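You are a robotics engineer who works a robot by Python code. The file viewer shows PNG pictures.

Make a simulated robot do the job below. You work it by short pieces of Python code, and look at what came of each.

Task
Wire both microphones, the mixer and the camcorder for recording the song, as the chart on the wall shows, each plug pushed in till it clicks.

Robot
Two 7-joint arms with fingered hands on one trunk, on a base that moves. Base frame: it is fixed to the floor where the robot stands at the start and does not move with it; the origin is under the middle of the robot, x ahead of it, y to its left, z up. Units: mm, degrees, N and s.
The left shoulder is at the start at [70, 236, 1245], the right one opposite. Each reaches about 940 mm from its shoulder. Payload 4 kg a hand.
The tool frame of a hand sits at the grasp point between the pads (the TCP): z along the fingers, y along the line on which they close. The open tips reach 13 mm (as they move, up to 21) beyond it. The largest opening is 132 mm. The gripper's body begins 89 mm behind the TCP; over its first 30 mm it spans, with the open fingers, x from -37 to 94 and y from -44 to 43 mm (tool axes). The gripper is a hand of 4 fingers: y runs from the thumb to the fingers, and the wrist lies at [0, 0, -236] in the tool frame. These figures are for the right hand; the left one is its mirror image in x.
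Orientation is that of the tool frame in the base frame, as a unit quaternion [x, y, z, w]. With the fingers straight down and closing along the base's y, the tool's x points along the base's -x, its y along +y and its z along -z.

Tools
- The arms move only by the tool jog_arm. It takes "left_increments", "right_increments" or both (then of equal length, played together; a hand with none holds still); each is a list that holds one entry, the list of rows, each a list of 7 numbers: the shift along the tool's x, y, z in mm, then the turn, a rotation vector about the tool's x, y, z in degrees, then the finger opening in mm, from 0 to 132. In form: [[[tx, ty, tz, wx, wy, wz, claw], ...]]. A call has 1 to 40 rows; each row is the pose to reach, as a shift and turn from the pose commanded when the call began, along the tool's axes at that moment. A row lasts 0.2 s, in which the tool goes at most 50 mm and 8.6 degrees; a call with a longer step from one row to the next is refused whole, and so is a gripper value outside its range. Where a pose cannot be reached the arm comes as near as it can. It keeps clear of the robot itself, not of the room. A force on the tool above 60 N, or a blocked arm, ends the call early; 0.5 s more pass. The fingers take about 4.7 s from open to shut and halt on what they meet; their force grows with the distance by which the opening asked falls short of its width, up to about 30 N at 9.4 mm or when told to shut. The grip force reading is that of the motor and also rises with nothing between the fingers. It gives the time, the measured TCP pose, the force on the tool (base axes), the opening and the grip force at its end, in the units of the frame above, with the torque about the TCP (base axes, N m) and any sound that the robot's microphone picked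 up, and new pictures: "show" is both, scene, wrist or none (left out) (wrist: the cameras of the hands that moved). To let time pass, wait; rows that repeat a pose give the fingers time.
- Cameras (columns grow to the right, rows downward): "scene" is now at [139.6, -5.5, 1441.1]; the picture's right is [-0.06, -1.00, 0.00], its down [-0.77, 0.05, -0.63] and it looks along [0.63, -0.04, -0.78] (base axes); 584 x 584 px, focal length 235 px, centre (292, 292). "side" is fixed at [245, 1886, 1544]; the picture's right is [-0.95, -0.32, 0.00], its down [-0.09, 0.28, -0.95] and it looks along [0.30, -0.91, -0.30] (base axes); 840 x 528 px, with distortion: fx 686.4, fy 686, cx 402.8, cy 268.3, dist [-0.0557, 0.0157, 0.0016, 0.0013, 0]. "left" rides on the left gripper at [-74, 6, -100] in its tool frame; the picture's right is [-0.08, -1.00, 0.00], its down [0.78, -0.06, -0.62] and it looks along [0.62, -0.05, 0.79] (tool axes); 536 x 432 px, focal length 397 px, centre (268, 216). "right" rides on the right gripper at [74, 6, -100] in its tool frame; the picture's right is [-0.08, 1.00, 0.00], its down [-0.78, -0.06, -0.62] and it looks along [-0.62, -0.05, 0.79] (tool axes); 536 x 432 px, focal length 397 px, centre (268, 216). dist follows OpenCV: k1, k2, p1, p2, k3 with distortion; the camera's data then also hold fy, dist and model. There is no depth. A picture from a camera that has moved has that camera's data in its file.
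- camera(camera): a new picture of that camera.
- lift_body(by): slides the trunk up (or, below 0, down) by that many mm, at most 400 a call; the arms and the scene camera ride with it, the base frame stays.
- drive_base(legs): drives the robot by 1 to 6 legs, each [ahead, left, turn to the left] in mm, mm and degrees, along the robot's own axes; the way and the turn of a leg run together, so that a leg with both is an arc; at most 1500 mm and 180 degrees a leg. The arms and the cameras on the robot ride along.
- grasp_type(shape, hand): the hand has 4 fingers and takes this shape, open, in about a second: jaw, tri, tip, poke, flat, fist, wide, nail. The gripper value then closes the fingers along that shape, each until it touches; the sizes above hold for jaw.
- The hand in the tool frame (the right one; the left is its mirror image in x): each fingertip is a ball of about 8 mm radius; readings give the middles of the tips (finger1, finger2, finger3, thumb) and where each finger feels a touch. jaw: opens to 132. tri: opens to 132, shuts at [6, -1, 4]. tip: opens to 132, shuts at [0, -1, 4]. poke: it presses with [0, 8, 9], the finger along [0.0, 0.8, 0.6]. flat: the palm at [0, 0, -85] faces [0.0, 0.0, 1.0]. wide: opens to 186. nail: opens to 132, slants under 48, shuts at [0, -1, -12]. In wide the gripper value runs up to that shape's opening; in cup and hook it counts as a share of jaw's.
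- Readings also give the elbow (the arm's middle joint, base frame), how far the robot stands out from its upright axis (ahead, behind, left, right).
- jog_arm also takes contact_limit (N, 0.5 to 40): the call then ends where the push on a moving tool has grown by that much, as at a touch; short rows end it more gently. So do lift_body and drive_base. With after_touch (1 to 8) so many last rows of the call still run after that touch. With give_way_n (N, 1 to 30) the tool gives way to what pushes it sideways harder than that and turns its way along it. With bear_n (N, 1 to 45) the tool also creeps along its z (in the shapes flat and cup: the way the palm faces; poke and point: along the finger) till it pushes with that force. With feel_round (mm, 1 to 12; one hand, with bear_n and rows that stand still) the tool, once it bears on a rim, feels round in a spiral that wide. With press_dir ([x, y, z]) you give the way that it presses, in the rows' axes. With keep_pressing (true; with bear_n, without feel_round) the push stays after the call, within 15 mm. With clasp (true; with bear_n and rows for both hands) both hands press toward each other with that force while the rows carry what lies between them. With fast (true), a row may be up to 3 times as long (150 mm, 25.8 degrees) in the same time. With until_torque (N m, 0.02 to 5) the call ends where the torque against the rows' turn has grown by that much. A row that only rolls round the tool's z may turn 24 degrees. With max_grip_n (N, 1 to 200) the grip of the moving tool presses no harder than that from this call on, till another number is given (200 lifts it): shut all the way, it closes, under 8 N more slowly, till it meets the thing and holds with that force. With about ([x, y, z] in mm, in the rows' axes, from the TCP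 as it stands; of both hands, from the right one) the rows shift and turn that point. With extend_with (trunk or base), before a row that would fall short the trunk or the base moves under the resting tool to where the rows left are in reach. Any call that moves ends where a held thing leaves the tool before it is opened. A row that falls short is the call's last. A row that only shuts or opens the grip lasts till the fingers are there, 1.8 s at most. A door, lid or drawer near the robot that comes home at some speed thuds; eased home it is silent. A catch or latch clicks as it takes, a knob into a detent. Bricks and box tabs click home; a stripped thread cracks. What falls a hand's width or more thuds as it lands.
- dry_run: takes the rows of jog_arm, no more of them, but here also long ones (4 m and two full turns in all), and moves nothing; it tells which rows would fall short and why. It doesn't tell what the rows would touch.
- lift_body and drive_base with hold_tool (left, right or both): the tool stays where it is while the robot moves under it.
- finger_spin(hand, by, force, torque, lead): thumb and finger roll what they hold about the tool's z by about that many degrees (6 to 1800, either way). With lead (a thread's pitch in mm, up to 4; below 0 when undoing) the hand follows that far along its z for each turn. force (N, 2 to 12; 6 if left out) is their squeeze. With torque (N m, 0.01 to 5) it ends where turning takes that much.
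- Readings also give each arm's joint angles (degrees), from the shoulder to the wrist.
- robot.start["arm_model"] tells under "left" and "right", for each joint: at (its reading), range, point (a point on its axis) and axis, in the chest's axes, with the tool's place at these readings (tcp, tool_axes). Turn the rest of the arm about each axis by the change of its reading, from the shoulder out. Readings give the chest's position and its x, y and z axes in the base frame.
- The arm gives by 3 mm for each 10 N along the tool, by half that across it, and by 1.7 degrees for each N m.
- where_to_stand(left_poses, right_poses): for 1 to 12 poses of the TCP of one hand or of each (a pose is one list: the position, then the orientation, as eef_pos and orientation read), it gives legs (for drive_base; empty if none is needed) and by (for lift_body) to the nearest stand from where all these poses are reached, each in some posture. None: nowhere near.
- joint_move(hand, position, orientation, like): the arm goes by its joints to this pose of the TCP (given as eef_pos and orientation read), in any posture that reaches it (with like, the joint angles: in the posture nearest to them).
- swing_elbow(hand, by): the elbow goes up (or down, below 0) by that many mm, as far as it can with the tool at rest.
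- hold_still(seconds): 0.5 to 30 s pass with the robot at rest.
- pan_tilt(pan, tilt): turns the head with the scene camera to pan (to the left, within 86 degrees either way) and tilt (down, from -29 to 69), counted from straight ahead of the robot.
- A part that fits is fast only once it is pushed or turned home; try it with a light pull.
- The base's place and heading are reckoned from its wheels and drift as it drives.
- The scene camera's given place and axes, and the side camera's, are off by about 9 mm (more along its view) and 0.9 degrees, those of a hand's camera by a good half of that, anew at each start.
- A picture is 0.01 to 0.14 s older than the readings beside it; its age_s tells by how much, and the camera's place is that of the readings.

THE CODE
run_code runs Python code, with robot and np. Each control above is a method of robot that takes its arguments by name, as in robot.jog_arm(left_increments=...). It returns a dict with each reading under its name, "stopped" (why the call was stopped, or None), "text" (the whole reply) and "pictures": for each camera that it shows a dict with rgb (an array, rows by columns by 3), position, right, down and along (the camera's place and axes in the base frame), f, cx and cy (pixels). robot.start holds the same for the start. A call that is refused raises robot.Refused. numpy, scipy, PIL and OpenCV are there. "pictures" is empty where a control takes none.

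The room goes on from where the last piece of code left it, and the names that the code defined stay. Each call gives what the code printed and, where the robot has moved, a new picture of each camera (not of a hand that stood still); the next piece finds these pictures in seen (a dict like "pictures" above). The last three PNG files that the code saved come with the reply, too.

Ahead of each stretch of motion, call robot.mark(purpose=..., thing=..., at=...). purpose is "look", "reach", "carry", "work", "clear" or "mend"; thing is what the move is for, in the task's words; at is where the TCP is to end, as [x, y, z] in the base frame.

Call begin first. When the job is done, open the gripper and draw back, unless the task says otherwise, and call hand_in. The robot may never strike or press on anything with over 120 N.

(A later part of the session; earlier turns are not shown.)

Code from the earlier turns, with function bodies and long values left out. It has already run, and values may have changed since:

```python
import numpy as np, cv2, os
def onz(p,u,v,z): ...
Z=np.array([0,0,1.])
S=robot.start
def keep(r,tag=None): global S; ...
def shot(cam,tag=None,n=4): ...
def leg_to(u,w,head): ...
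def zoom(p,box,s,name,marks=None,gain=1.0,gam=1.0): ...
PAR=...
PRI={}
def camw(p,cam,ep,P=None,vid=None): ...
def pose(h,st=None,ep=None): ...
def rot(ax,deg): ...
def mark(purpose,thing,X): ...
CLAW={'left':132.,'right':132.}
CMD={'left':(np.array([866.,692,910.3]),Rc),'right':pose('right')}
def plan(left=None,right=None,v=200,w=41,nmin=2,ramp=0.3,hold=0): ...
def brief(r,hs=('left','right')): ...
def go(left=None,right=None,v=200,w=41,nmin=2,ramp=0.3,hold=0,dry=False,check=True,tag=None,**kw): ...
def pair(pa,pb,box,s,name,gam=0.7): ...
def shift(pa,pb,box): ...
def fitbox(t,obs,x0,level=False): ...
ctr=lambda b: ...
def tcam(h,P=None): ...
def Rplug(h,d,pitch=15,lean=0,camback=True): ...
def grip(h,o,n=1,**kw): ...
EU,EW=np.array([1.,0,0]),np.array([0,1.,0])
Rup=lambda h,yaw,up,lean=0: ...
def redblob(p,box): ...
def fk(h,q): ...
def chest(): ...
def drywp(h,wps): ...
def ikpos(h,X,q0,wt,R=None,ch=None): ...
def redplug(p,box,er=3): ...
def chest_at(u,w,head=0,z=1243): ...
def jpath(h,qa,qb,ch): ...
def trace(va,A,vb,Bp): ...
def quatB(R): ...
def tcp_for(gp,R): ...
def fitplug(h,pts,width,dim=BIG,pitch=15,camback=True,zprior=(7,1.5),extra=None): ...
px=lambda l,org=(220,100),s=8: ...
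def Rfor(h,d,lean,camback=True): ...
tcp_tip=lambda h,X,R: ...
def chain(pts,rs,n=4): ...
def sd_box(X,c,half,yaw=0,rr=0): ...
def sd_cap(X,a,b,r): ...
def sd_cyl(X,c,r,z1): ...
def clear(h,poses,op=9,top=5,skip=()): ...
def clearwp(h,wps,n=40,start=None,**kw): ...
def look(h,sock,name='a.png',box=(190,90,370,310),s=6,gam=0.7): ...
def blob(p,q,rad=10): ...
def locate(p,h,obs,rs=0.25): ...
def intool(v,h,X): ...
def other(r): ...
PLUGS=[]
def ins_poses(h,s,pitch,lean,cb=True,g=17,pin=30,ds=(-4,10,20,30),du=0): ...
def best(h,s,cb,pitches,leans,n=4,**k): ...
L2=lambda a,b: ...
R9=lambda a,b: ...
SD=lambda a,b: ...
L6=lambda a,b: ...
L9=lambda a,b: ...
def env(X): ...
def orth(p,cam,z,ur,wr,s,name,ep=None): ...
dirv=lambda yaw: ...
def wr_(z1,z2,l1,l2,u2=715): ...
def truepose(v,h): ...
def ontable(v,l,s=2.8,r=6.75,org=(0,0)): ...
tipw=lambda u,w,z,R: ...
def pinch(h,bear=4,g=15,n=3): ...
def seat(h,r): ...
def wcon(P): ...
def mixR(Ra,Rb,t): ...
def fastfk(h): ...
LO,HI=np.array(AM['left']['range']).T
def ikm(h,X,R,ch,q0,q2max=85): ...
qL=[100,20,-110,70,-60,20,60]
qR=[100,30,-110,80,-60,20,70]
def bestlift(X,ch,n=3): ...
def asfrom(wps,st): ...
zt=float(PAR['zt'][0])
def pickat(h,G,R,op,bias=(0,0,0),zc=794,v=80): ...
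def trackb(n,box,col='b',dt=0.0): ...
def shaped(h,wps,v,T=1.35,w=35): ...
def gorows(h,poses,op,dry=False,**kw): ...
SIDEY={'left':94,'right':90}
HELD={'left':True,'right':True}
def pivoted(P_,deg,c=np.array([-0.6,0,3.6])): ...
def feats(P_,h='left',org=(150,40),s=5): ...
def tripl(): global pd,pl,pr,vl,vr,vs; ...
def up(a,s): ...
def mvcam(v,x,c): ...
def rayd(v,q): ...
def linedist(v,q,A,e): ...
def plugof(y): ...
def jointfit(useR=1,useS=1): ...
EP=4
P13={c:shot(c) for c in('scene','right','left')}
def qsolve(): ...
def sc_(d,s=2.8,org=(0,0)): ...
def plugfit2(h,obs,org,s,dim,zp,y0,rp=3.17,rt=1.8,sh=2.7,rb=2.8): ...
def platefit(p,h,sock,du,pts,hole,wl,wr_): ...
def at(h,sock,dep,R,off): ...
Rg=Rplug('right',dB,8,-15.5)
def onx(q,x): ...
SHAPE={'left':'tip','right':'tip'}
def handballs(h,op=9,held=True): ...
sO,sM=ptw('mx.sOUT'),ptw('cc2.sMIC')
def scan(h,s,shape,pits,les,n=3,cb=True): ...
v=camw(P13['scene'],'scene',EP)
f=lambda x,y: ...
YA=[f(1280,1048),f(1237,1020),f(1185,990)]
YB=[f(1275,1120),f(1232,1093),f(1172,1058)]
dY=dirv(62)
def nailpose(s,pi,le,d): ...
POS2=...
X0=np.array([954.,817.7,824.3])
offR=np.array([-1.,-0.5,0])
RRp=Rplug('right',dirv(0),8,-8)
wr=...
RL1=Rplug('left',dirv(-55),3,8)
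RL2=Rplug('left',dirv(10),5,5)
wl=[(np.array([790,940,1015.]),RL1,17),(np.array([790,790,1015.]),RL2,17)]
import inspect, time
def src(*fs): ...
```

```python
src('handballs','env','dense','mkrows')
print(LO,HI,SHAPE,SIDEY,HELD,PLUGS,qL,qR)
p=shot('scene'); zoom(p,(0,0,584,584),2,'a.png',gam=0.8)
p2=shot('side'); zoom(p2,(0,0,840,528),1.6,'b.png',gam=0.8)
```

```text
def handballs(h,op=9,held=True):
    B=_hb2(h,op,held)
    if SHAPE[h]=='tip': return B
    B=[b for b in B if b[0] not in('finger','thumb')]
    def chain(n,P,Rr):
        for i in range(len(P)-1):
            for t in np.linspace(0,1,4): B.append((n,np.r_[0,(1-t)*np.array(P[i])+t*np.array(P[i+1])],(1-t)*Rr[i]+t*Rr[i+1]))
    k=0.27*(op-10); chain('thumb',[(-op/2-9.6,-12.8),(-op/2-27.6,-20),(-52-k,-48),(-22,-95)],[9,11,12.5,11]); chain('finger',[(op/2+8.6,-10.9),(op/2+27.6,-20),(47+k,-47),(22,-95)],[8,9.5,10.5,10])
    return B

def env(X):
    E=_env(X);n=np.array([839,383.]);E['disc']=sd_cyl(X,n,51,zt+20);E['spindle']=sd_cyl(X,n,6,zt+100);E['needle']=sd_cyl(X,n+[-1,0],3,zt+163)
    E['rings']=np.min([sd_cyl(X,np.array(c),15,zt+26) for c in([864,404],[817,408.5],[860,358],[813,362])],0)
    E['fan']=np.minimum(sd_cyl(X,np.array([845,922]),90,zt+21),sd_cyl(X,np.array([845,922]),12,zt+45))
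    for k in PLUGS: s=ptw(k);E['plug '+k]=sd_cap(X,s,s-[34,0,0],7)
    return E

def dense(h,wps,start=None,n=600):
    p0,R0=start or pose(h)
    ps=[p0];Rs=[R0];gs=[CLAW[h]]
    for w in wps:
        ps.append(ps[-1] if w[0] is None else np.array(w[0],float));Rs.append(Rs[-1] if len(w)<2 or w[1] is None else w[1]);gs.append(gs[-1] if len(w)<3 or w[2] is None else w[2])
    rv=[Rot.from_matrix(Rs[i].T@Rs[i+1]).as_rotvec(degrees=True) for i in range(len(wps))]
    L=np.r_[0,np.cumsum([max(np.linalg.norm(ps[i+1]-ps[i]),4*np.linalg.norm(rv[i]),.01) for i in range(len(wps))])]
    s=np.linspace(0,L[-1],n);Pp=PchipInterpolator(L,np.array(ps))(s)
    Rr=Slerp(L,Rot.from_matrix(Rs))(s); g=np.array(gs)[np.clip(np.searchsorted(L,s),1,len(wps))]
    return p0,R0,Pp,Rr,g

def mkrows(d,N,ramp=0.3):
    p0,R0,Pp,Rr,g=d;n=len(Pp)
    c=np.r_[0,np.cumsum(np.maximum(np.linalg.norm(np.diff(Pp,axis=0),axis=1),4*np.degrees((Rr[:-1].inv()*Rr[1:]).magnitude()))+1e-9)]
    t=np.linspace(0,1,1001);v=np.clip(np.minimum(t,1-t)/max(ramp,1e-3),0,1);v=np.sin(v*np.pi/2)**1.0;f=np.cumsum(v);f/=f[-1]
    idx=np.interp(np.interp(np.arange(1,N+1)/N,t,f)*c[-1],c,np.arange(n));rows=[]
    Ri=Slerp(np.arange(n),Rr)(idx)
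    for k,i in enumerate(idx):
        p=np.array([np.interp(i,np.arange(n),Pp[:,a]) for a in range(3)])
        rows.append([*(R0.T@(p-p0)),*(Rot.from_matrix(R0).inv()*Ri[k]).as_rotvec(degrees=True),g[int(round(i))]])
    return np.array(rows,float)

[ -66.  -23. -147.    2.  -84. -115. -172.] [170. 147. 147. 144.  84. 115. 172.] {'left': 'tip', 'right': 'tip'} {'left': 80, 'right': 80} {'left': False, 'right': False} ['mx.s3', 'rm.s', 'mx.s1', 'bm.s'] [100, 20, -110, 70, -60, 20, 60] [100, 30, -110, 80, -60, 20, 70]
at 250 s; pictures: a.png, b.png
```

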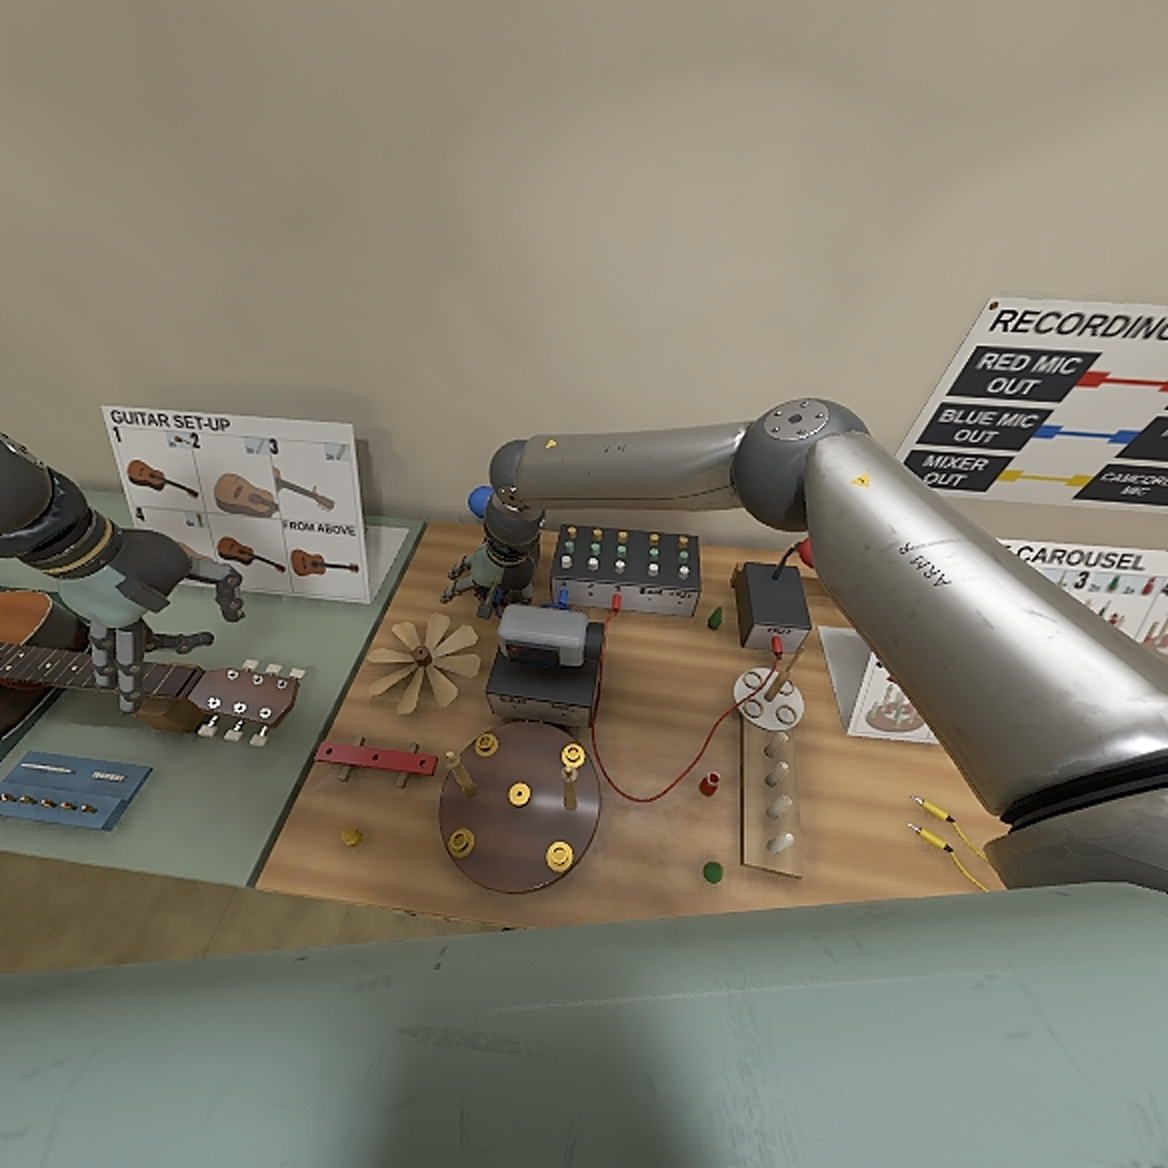

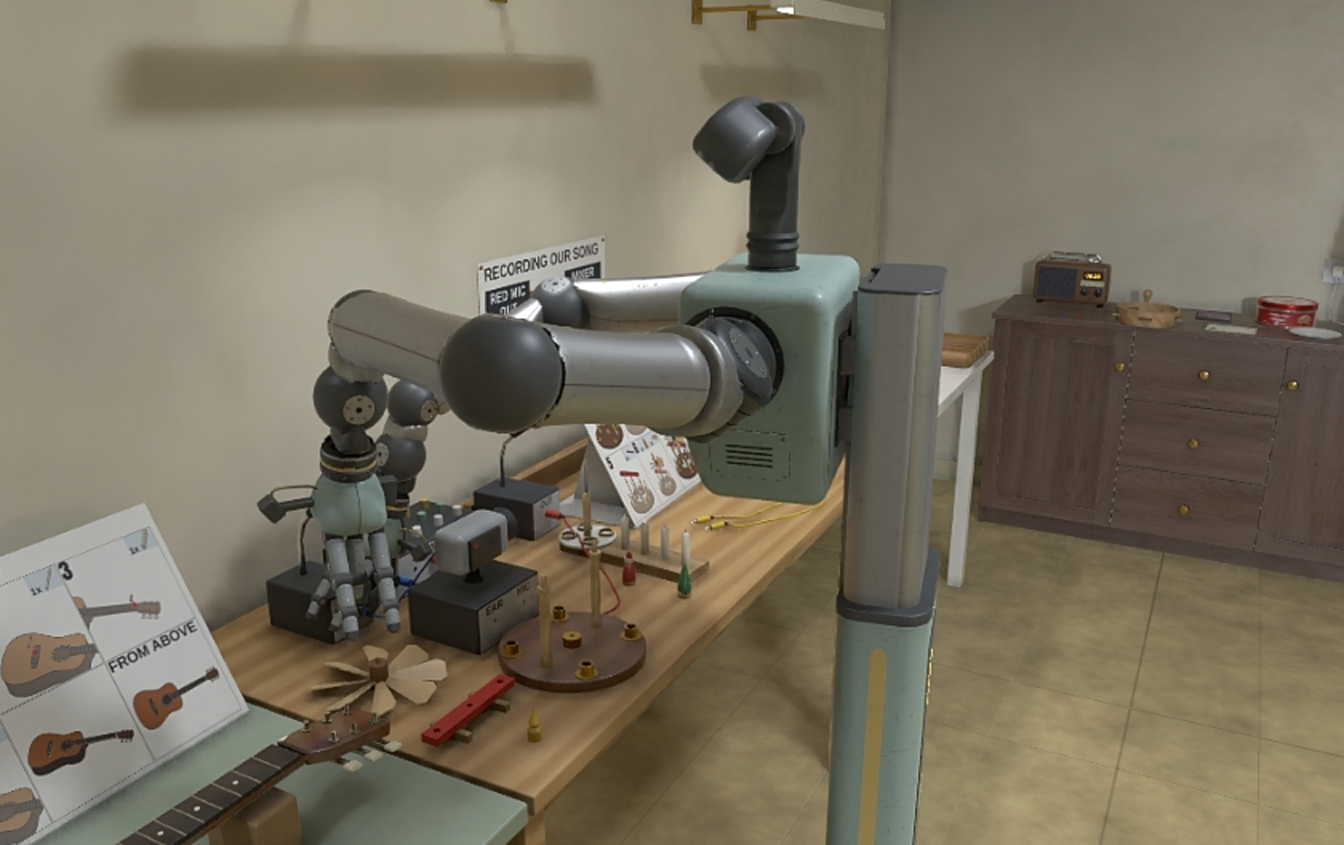

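```python
print(chest()); q=np.array(S['right_joint angles'])
for X,R,o in wr:
    m,q=ikm('right',X,R,chest(),q); print(X,round(m),q.round())
for X in ([830,260,1040],[850,240,1010],[870,200,1040],[880,260,1030]):
    for pi,le,yaw in ((8,-8,0),(25,0,0),(35,0,-15),(45,0,-20)):
        R=Rplug('right',dirv(yaw),pi,le); m,q_=ikm('right',X,R,chest(),q); print(X,pi,le,yaw,round(m),q_.round())
```

```text
(array([ 370.05,  598.14, 1243.3 ]), array([[ 0.98, -0.19,  0.  ],
       [ 0.19,  0.98,  0.  ],
       [-0.  , -0.  ,  1.  ]]))
[950.  813.7 841.3] 23 [  84.    0. -100.   64.  -61.   -5.   75.]
[928. 808. 900.] 24 [  96.    1. -108.   77.  -60.    0.   89.]
[912. 720. 990.] 30 [ 117.   12. -117.   99.  -54.   11.  100.]
[ 870.  500. 1040.] 19 [ 131.   45. -122.  125.  -65.   15.   89.]
[ 830.  260. 1040.] -9 [ 175.   87. -156.  126.  -93.   13.   49.]
[830, 260, 1040] 8 -8 0 -9 [ 175.   87. -156.  126.  -93.   13.   49.]
[830, 260, 1040] 25 0 0 -2 [ 64.  97. -45. 143. -86.  -4.  58.]
[830, 260, 1040] 35 0 -15 -13 [ 175.   90. -155.  152.  -97.  -18.   86.]
[830, 260, 1040] 45 0 -20 -14 [ 164.   71. -161.  158.  -87.  -34.  109.]
[850, 240, 1010] 8 -8 0 -6 [ 166.   89. -153.  120.  -90.    9.   43.]
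[850, 240, 1010] 25 0 0 -2 [113.  97. -98. 137. -86. -10.  50.]
[850, 240, 1010] 35 0 -15 -2 [ 76.  95. -67. 146. -86. -26.  75.]
[850, 240, 1010] 45 0 -20 -29 [ 189.  106. -176.  151. -113.  -41.   93.]
[870, 200, 1040] 8 -8 0 -9 [ 172.   86. -156.  111.  -93.   12.   34.]
[870, 200, 1040] 25 0 0 -3 [101.  98. -82. 129. -87.  -6.  41.]
[870, 200, 1040] 35 0 -15 -4 [104.  99. -88. 139. -88. -20.  63.]
[870, 200, 1040] 45 0 -20 -4 [112.  99. -99. 145. -88. -35.  73.]
[880, 260, 1030] 8 -8 0 2 [ 155.   78. -145.  117.  -82.   14.   46.]
[880, 260, 1030] 25 0 0 -2 [ 164.   88. -149.  133.  -86.   -8.   54.]
[880, 260, 1030] 35 0 -15 -1 [ 158.   83. -148.  142.  -85.  -23.   80.]
[880, 260, 1030] 45 0 -20 -3 [ 151.   74. -150.  147.  -84.  -37.   98.]
at 250 s; pictures: none, as the robot has not moved
```

```python
q0=np.array([131,45,-122,125,-65,15,89.])
for X in ([830,300,1040],[850,300,1060],[880,320,1060],[860,260,1060]):
    for pi,le,yaw in ((8,-20,0),(8,-30,0),(20,-30,0),(20,-40,0)):
        R=Rplug('right',dirv(yaw),pi,le); m,q_=ikm('right',X,R,chest(),q0); print(X,pi,le,yaw,round(m),q_.round(),clear('right',[(np.array(X,float),R)],op=18,top=2))
print(env(np.zeros((1,3))).keys())
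```

```text
[830, 300, 1040] 8 -20 0 2 [ 61.  93. -44. 126. -82.  20.  50.] [(90.4, 'sign', 'thumb', 0), (98.8, 'rmball', 'finger', 0)]
[830, 300, 1040] 8 -30 0 -3 [114.  98. -97. 123. -80.  25.  44.] [(89.2, 'sign', 'thumb', 0), (99.7, 'rmball', 'finger', 0)]
[830, 300, 1040] 20 -30 0 -12 [110. 107. -94. 132. -71.  16.  48.] [(88.6, 'sign', 'thumb', 0), (98.9, 'rmball', 'finger', 0)]
[830, 300, 1040] 20 -40 0 -17 [105. 112. -94. 129. -61.  23.  44.] [(87.8, 'sign', 'thumb', 0), (100.1, 'rmball', 'finger', 0)]
[850, 300, 1060] 8 -20 0 -1 [ 168.   87. -148.  122.  -85.   21.   49.] [(83.3, 'sign', 'thumb', 0), (89.1, 'rmball', 'finger', 0)]
[850, 300, 1060] 8 -30 0 1 [ 120.   94. -101.  118.  -82.   26.   44.] [(82.5, 'sign', 'thumb', 0), (90.6, 'rmball', 'finger', 0)]
[850, 300, 1060] 20 -30 0 -8 [115. 103. -95. 129. -74.  17.  49.] [(81.9, 'sign', 'thumb', 0), (90.0, 'rmball', 'finger', 0)]
[850, 300, 1060] 20 -40 0 -13 [109. 108. -95. 126. -65.  24.  46.] [(81.0, 'sign', 'thumb', 0), (91.6, 'rmball', 'finger', 0)]
[880, 320, 1060] 8 -20 0 8 [ 153.   80. -139.  118.  -76.   22.   52.] [(59.0, 'rmball', 'finger', 0), (63.6, 'sign', 'thumb', 0)]
[880, 320, 1060] 8 -30 0 8 [ 154.   87. -139.  115.  -76.   26.   47.] [(60.9, 'rmball', 'finger', 0), (62.9, 'sign', 'thumb', 0)]
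[880, 320, 1060] 20 -30 0 -2 [115.  97. -98. 126. -70.  15.  51.] [(60.3, 'rmball', 'finger', 0), (62.6, 'sign', 'thumb', 0)]
[880, 320, 1060] 20 -40 0 -7 [109. 102. -96. 123. -61.  22.  49.] [(62.2, 'sign', 'thumb', 0), (62.3, 'rmball', 'finger', 0)]
[860, 260, 1060] 8 -20 0 -7 [ 134.   90. -113.  115.  -91.   20.   40.] [(74.2, 'sign', 'thumb', 0), (94.1, 'rmball', 'side-1', 0)]
[860, 260, 1060] 8 -30 0 1 [ 94.  94. -77. 111. -83.  28.  36.] [(73.0, 'sign', 'thumb', 0), (104.2, 'rmball', 'finger', 0)]
[860, 260, 1060] 20 -30 0 -9 [115. 104. -94. 122. -76.  19.  40.] [(72.4, 'sign', 'thumb', 0), (103.8, 'rmball', 'finger', 0)]
[860, 260, 1060] 20 -40 0 -13 [110. 108. -95. 118. -69.  27.  38.] [(71.3, 'sign', 'thumb', 0), (105.5, 'rmball', 'finger', 0)]
dict_keys(['table', 'bm', 'mx', 'cc', 'rm', 'cambody', 'lens', 'knobs', 'bmball', 'rmball', 'needle', 'tree2', 'tree1', 'redfig', 'post1', 'post2', 'candle1', 'candle2', 'candle3', 'candle4', 'spindle', 'disc', 'carousel', 'cups', 'fan', 'sign', 'rings', 'plug mx.s3', 'plug rm.s', 'plug mx.s1', 'plug bm.s'])
at 250 s; pictures: none, as the robot has not moved
```

```python
ch3=chest_at(301,253,6)
for k,(X,R,q0) in POS2.items():
    m,q_=ikm('left',X,R,ch3,q0); print(k,round(m),q_.round())
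def after(X,R,ch=ch3):
    c0,R0=chest(); Q=ch[1]@R0.T; return ch[0]+Q@(np.array(X,float)-c0),Q@R
def balls(h,X,R,op=12):
    B=handballs(h,op); return X+np.array([b[1] for b in B])@R.T,np.array([b[2] for b in B])
def hh(XL,RL,XR,RR):
    a,ra=balls('left',XL,RL); b,rb=balls('right',XR,RR); return (np.linalg.norm(a[:,None]-b[None],axis=2)-ra[:,None]-rb[None]).min()
SIDEY['right']=102
for X,le,yaw in (([870,420,1050],-15,0),([880,380,1060],-20,0),([880,340,1065],-24,0),([880,340,1065],-24,-25)):
    R=Rplug('right',EU,6,le)@rot(Z,-yaw); w_=wr[:3]+[(np.array([880,540,1040.]),wr[3][1],18),(np.array(X,float),R,18)]
    Xa,Ra=after(X,R); print(X,yaw,Xa.round(),[l for l in drywp('right',w_) if 'reach' in l or 'short' in l or 'joint' in l],clearwp('right',w_,op=18,top=3),[round(hh(x,r,Xa,Ra)) for x,r,_ in POS2.values()])
```

```text
pick 11 [  84.  -12. -113.   91.  -73.   -8.  160.]
mid 12 [115.  14. -84. 132. -72.  -2. 153.]
lift 31 [126.  39. -70. 113. -53.  32. 118.]
over 14 [ 156.   54. -115.   79.  -70.   72.   60.]
land 21 [ 132.   32. -126.   46.  -63.   79.   40.]
lay 11 [ 142.   72. -136.  122.  -73.   30.   44.]
MIC 22 [ 62.  73. -81.  94. -62.  13.  15.]
MICb 24 [  95.   71. -123.   96.  -48.   19.   22.]
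pick2 27 [  89.   31. -120.   76.  -57.    3.   42.]
OUT 26 [  82.   24. -121.   41.  -34.   53.   37.]
[870, 420, 1050] 0 [ 785.   35. 1051.] ['every row is in reach'] [(0.6, 'plug bm.s', 'finger', 0), (8.6, 'cambody', 'cam', 2), (9.8, 'bmball', 'palm', 3)] [85, 44, 228, 513, 479, 384, 512, 512, 385, 398]
[880, 380, 1060] 0 [ 792.   -6. 1061.] ['every row is in reach'] [(0.6, 'plug bm.s', 'finger', 0), (8.8, 'cambody', 'cam', 2), (9.7, 'bmball', 'palm', 3)] [118, 67, 273, 553, 502, 430, 560, 560, 431, 441]
[880, 340, 1065] 0 [ 789.  -45. 1066.] ['every row is in reach'] [(0.6, 'plug bm.s', 'finger', 0), (9.0, 'cambody', 'cam', 1), (9.9, 'bmball', 'palm', 3)] [146, 94, 319, 582, 533, 473, 604, 604, 476, 482]
[880, 340, 1065] -25 [ 789.  -45. 1066.] ['every row is in reach'] [(0.6, 'plug bm.s', 'finger', 0), (9.0, 'cambody', 'cam', 1), (9.9, 'bmball', 'palm', 3)] [180, 125, 319, 586, 533, 489, 614, 614, 476, 482]
at 250 s; pictures: scene, side
```

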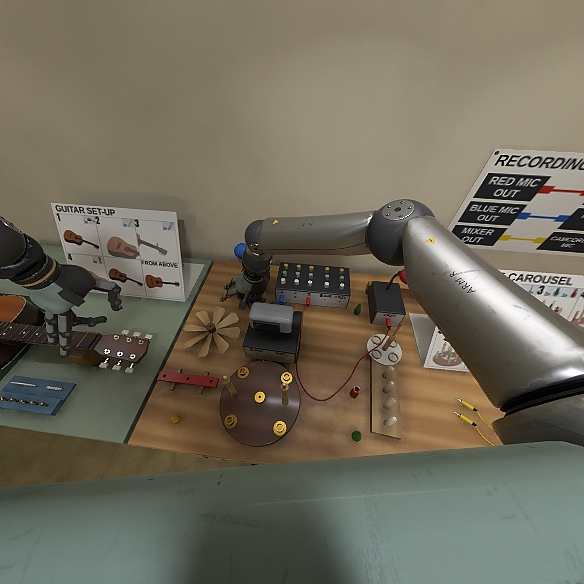

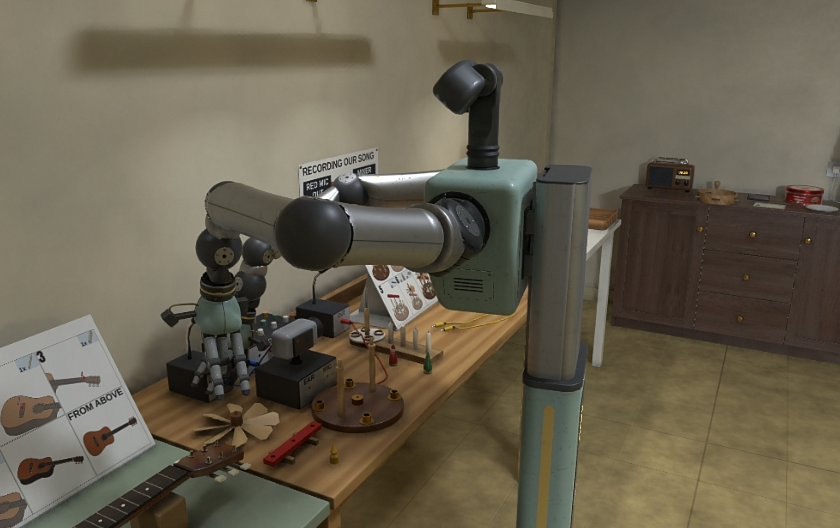

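```python
XR=np.array([880,340,1065.]); RR=Rplug('right',EU,6,-24)@rot(Z,25)
wr2=wr[:3]+[(np.array([880,540,1040.]),wr[3][1],18),(XR,RR,18)]
Xa,Ra=after(XR,RR); print(clear('right',[(XR+(Xa-XR)*t,mixR(RR,Ra,t)) for t in np.linspace(0,1,30)],op=18,top=3))
mark('clear','blue lead',XR)
X0=np.array([954,817.7,824.3])
r=go(right=[(X0,Rg,18)],v=20,nmin=4,show='none'); other(r); print(r['right_fingertips'],r.get('right_touch'))
```

```text
[(54.8, 'rmball', 'finger', 0), (74.3, 'sign', 'side-1', 9), (117.1, 'needle', 'thumb', 0)]
t 251.2 stopped: None {'right_touch': [None, [0.3, 5.3, 2.6], None, [-0.4, -7.8, 2.7]]}
  right [955.57 817.73 824.2 ] cmd [954.  817.7 824.3] F [-0.08 -0.12 -0.4 ] T [-5. 30. 10.] open 19.1 grip 0.0 q [89.0, -2.8, -114.0, 63.9, -50.8, 3.9, 82.7]
[]
[[22.6, 79.6, 3.0], [0.4, 13.3, 3.7], [-23.4, 80.3, 2.6], [0.6, -16.1, 2.0]] [None, [0.3, 5.3, 2.6], None, [-0.4, -7.8, 2.7]]
at 251 s; pictures: scene, right, side
```

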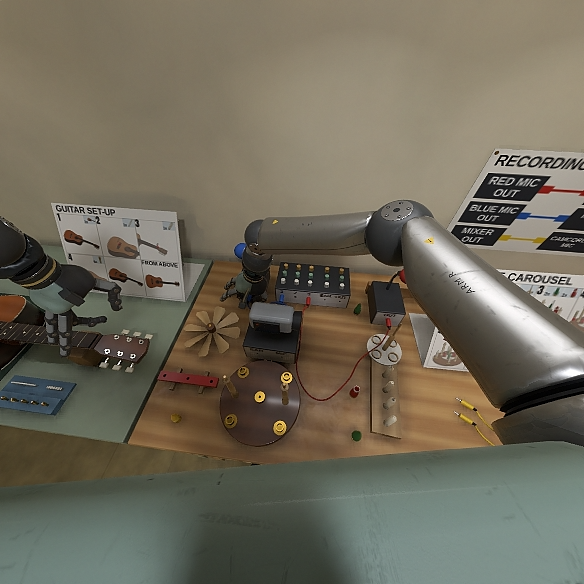

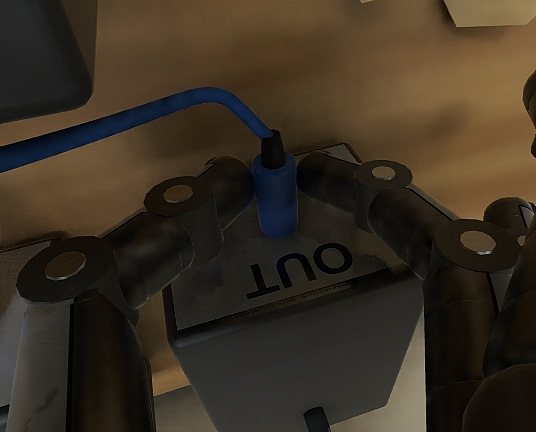

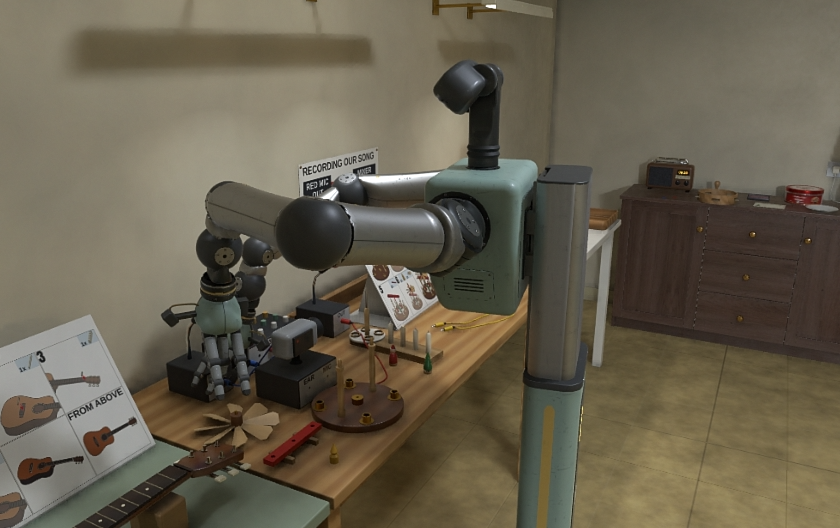

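```python
r=keep(robot.grasp_type(shape='nail',hand='left')); SHAPE['left']='nail'; CLAW['left']=S['left_gripper_width']
print(r['left_gripper_width'],r['left_fingertips'],r['right_fingertips'],r.get('right_touch'),pose('left')[0],CMD['left'][0])
assert not r.get('right_touch') or all(t is None for t in r['right_touch'])
r=go(right=wr2,left=wl,v=170,show='none'); other(r); print(r['left_fingertips'])
```

```text
132.0 [[-23.0, 102.1, -11.4], [-0.7, 72.8, 6.4], [23.1, 101.3, -11.0], [-0.4, -73.5, 4.6]] [[22.6, 79.6, 3.0], [0.4, 13.3, 3.7], [-23.4, 80.3, 2.6], [0.6, -16.1, 2.0]] [None, [-0.2, 5.9, 2.6], None, [-0.5, -7.6, 2.7]] [ 740.93 1062.33 1009.8 ] [ 742.21 1062.53 1010.3 ]
Traceback (most recent call last):
  File "code175", line 3, in <module>
    assert not r.get('right_touch') or all(t is None for t in r['right_touch'])
           ^^^^^^^^^^^^^^^^^^^^^^^^^^^^^^^^^^^^^^^^^^^^^^^^^^^^^^^^^^^^^^^^^^^^
AssertionError
at 252 s; pictures: scene, left, side
```

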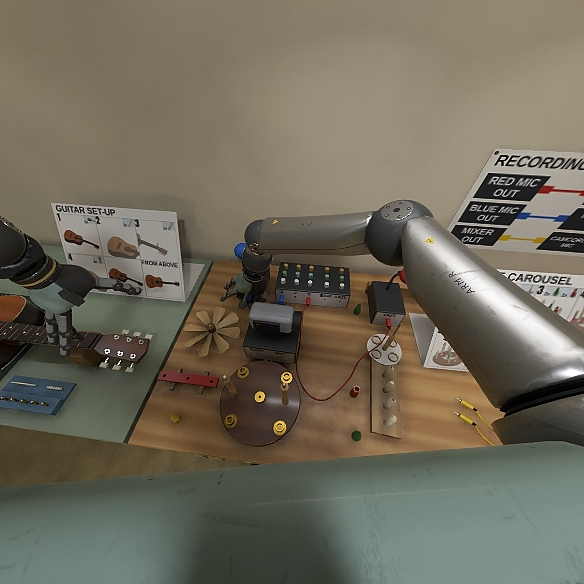

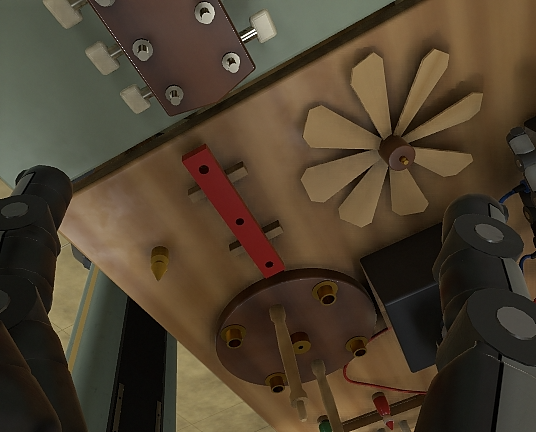

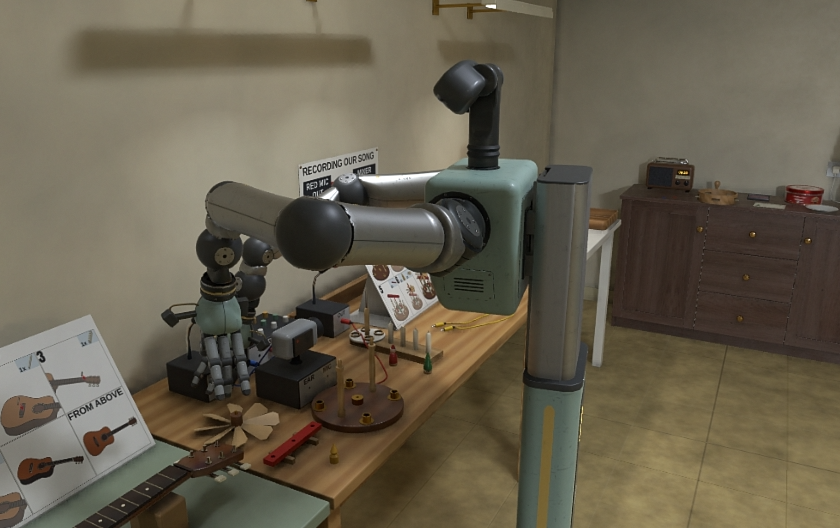

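```python
wr2=[(X,R,24) for X,R,o in wr2]
a=plan(left=wl,right=wr2,v=170); print(np.array(a['right_increments'][0])[:6].round(1),len(a['right_increments'][0]))
r=go(right=wr2,left=wl,v=170,show='none'); other(r); print(r['left_fingertips'],r['right_fingertips'])
```

```text
[[   0.2    0.    -3.9    0.     0.     0.    24. ]
 [   1.2    0.4  -15.1    0.    -0.     0.    24. ]
 [   4.4    3.   -32.8    0.4   -0.5   -0.1   24. ]
 [  10.5    7.3  -55.6    0.9   -1.2   -0.2   24. ]
 [  15.6   11.   -83.4    1.6   -2.    -0.4   24. ]
 [  16.3    4.1 -114.3    2.1   -2.    -0.5   24. ]] 23
t 258.0 stopped: None {}
  left [ 791.4   789.88 1015.6 ] cmd [ 790.  790. 1015.] F [-0.01 -0.51 -1.4 ] T [ 10.   2. -10.] open 16.6 grip 0.1 q [118.6, 35.0, -108.6, 123.4, -70.1, 13.7, 88.1]
  right [ 879.57  339.26 1064.7 ] cmd [ 880.  340. 1065.] F [0.1  0.02 0.2 ] T [-31.   5.  10.] open 23.4 grip 0.0 q [125.5, 81.5, -108.1, 117.4, -79.9, 23.5, 77.9]
[]
[[-22.6, 102.1, -12.7], [-0.4, 16.3, -11.2], [22.7, 98.6, -9.4], [0.2, -17.3, -13.0]] [[23.3, 102.7, -11.6], [-0.1, 19.6, 4.9], [-22.7, 103.0, -11.5], [0.5, -20.9, 2.6]]
at 258 s; pictures: scene, right, left, side
```

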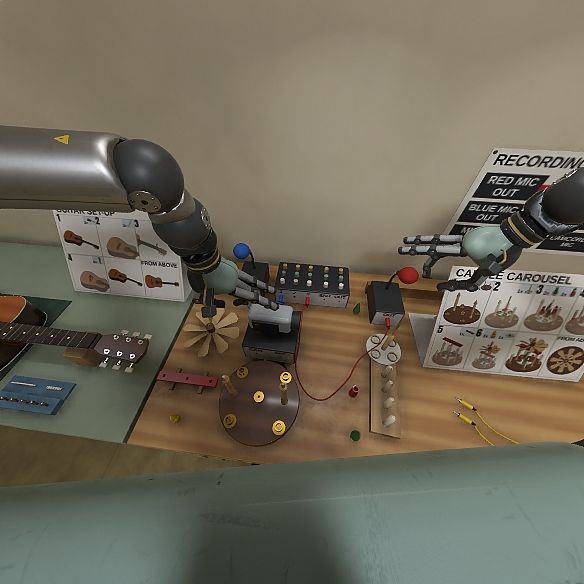

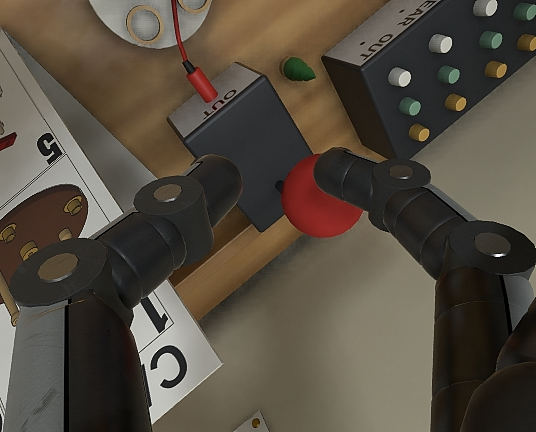

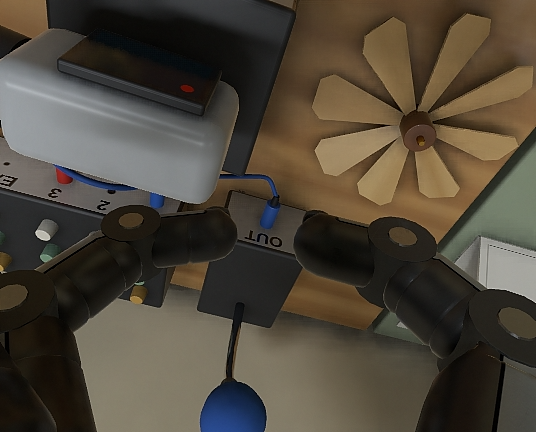

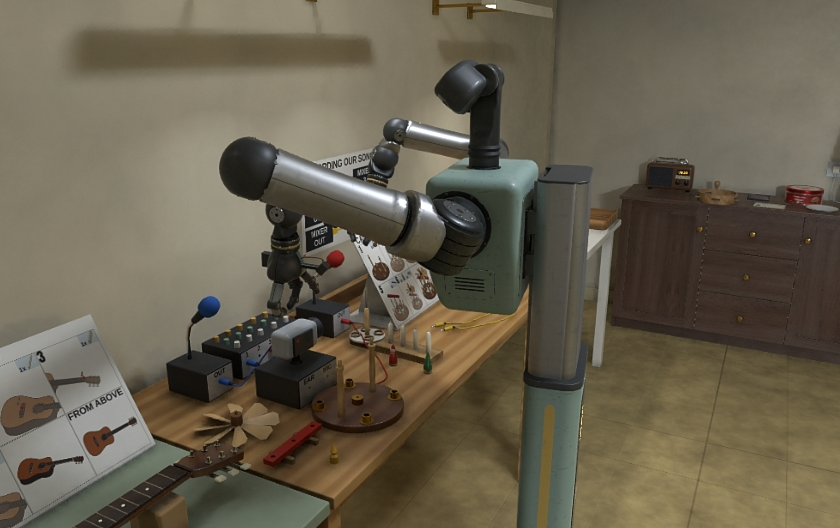

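```python
pS14=shot('scene'); pL14=shot('left'); pR14=shot('right')
XLa,RLa=after(*CMD['left']); print(XLa,clear('left',[(CMD['left'][0]+(XLa-CMD['left'][0])*t,mixR(CMD['left'][1],RLa,t)) for t in np.linspace(0,1,30)],op=17,top=3))
leg=leg_to(299,247,S['robot x, y, heading'][2]-5); print(leg)
mark('reach','yellow lead',[670,190,780])
r=keep(robot.drive_base(legs=[leg])); other(r); print(r['robot x, y, heading'],r['stopped'])
PAR['ep5']=PAR['ep4'].copy(); PRI['ep5']=PRI['ep2']; EP=5
for h in('left','right'): CMD[h]=pose(h)
print(CMD,chest())
pS15=shot('scene'); pL15=shot('left'); pR15=shot('right')
zoom(pL15,(0,0,536,432),2.8,'a.png',gam=0.75); zoom(pS15,(60,230,460,480),4,'b.png',gam=0.8); zoom(pR15,(0,0,536,432),2.8,'c.png',gam=0.75)
```

```text
[ 738.3   412.13 1014.54] [(75.1, 'cambody', 'finger', 1), (89.7, 'lens', 'finger', 9), (101.1, 'needle', 'side-1', 23)]
[-119.14915892206241, -328.5513347550126, -5.0]
[]
[337.3, 195.1, -3.2] None
{'left': (array([ 731.95,  414.13, 1015.5 ]), array([[ 0.99,  0.09,  0.1 ],
       [ 0.1 , -0.99, -0.08],
       [ 0.09,  0.08, -0.99]])), 'right': (array([ 782.84,  -40.24, 1065.5 ]), array([[-0.86,  0.49,  0.14],
       [ 0.5 ,  0.77,  0.4 ],
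       [ 0.08,  0.41, -0.91]]))} (array([ 294.74,  254.99, 1243.3 ]), array([[ 0.99, -0.1 ,  0.  ],
       [ 0.1 ,  0.99, -0.  ],
       [-0.  ,  0.  ,  1.  ]]))
at 261 s; pictures: scene, right, left, side, a.png, b.png, c.png
```

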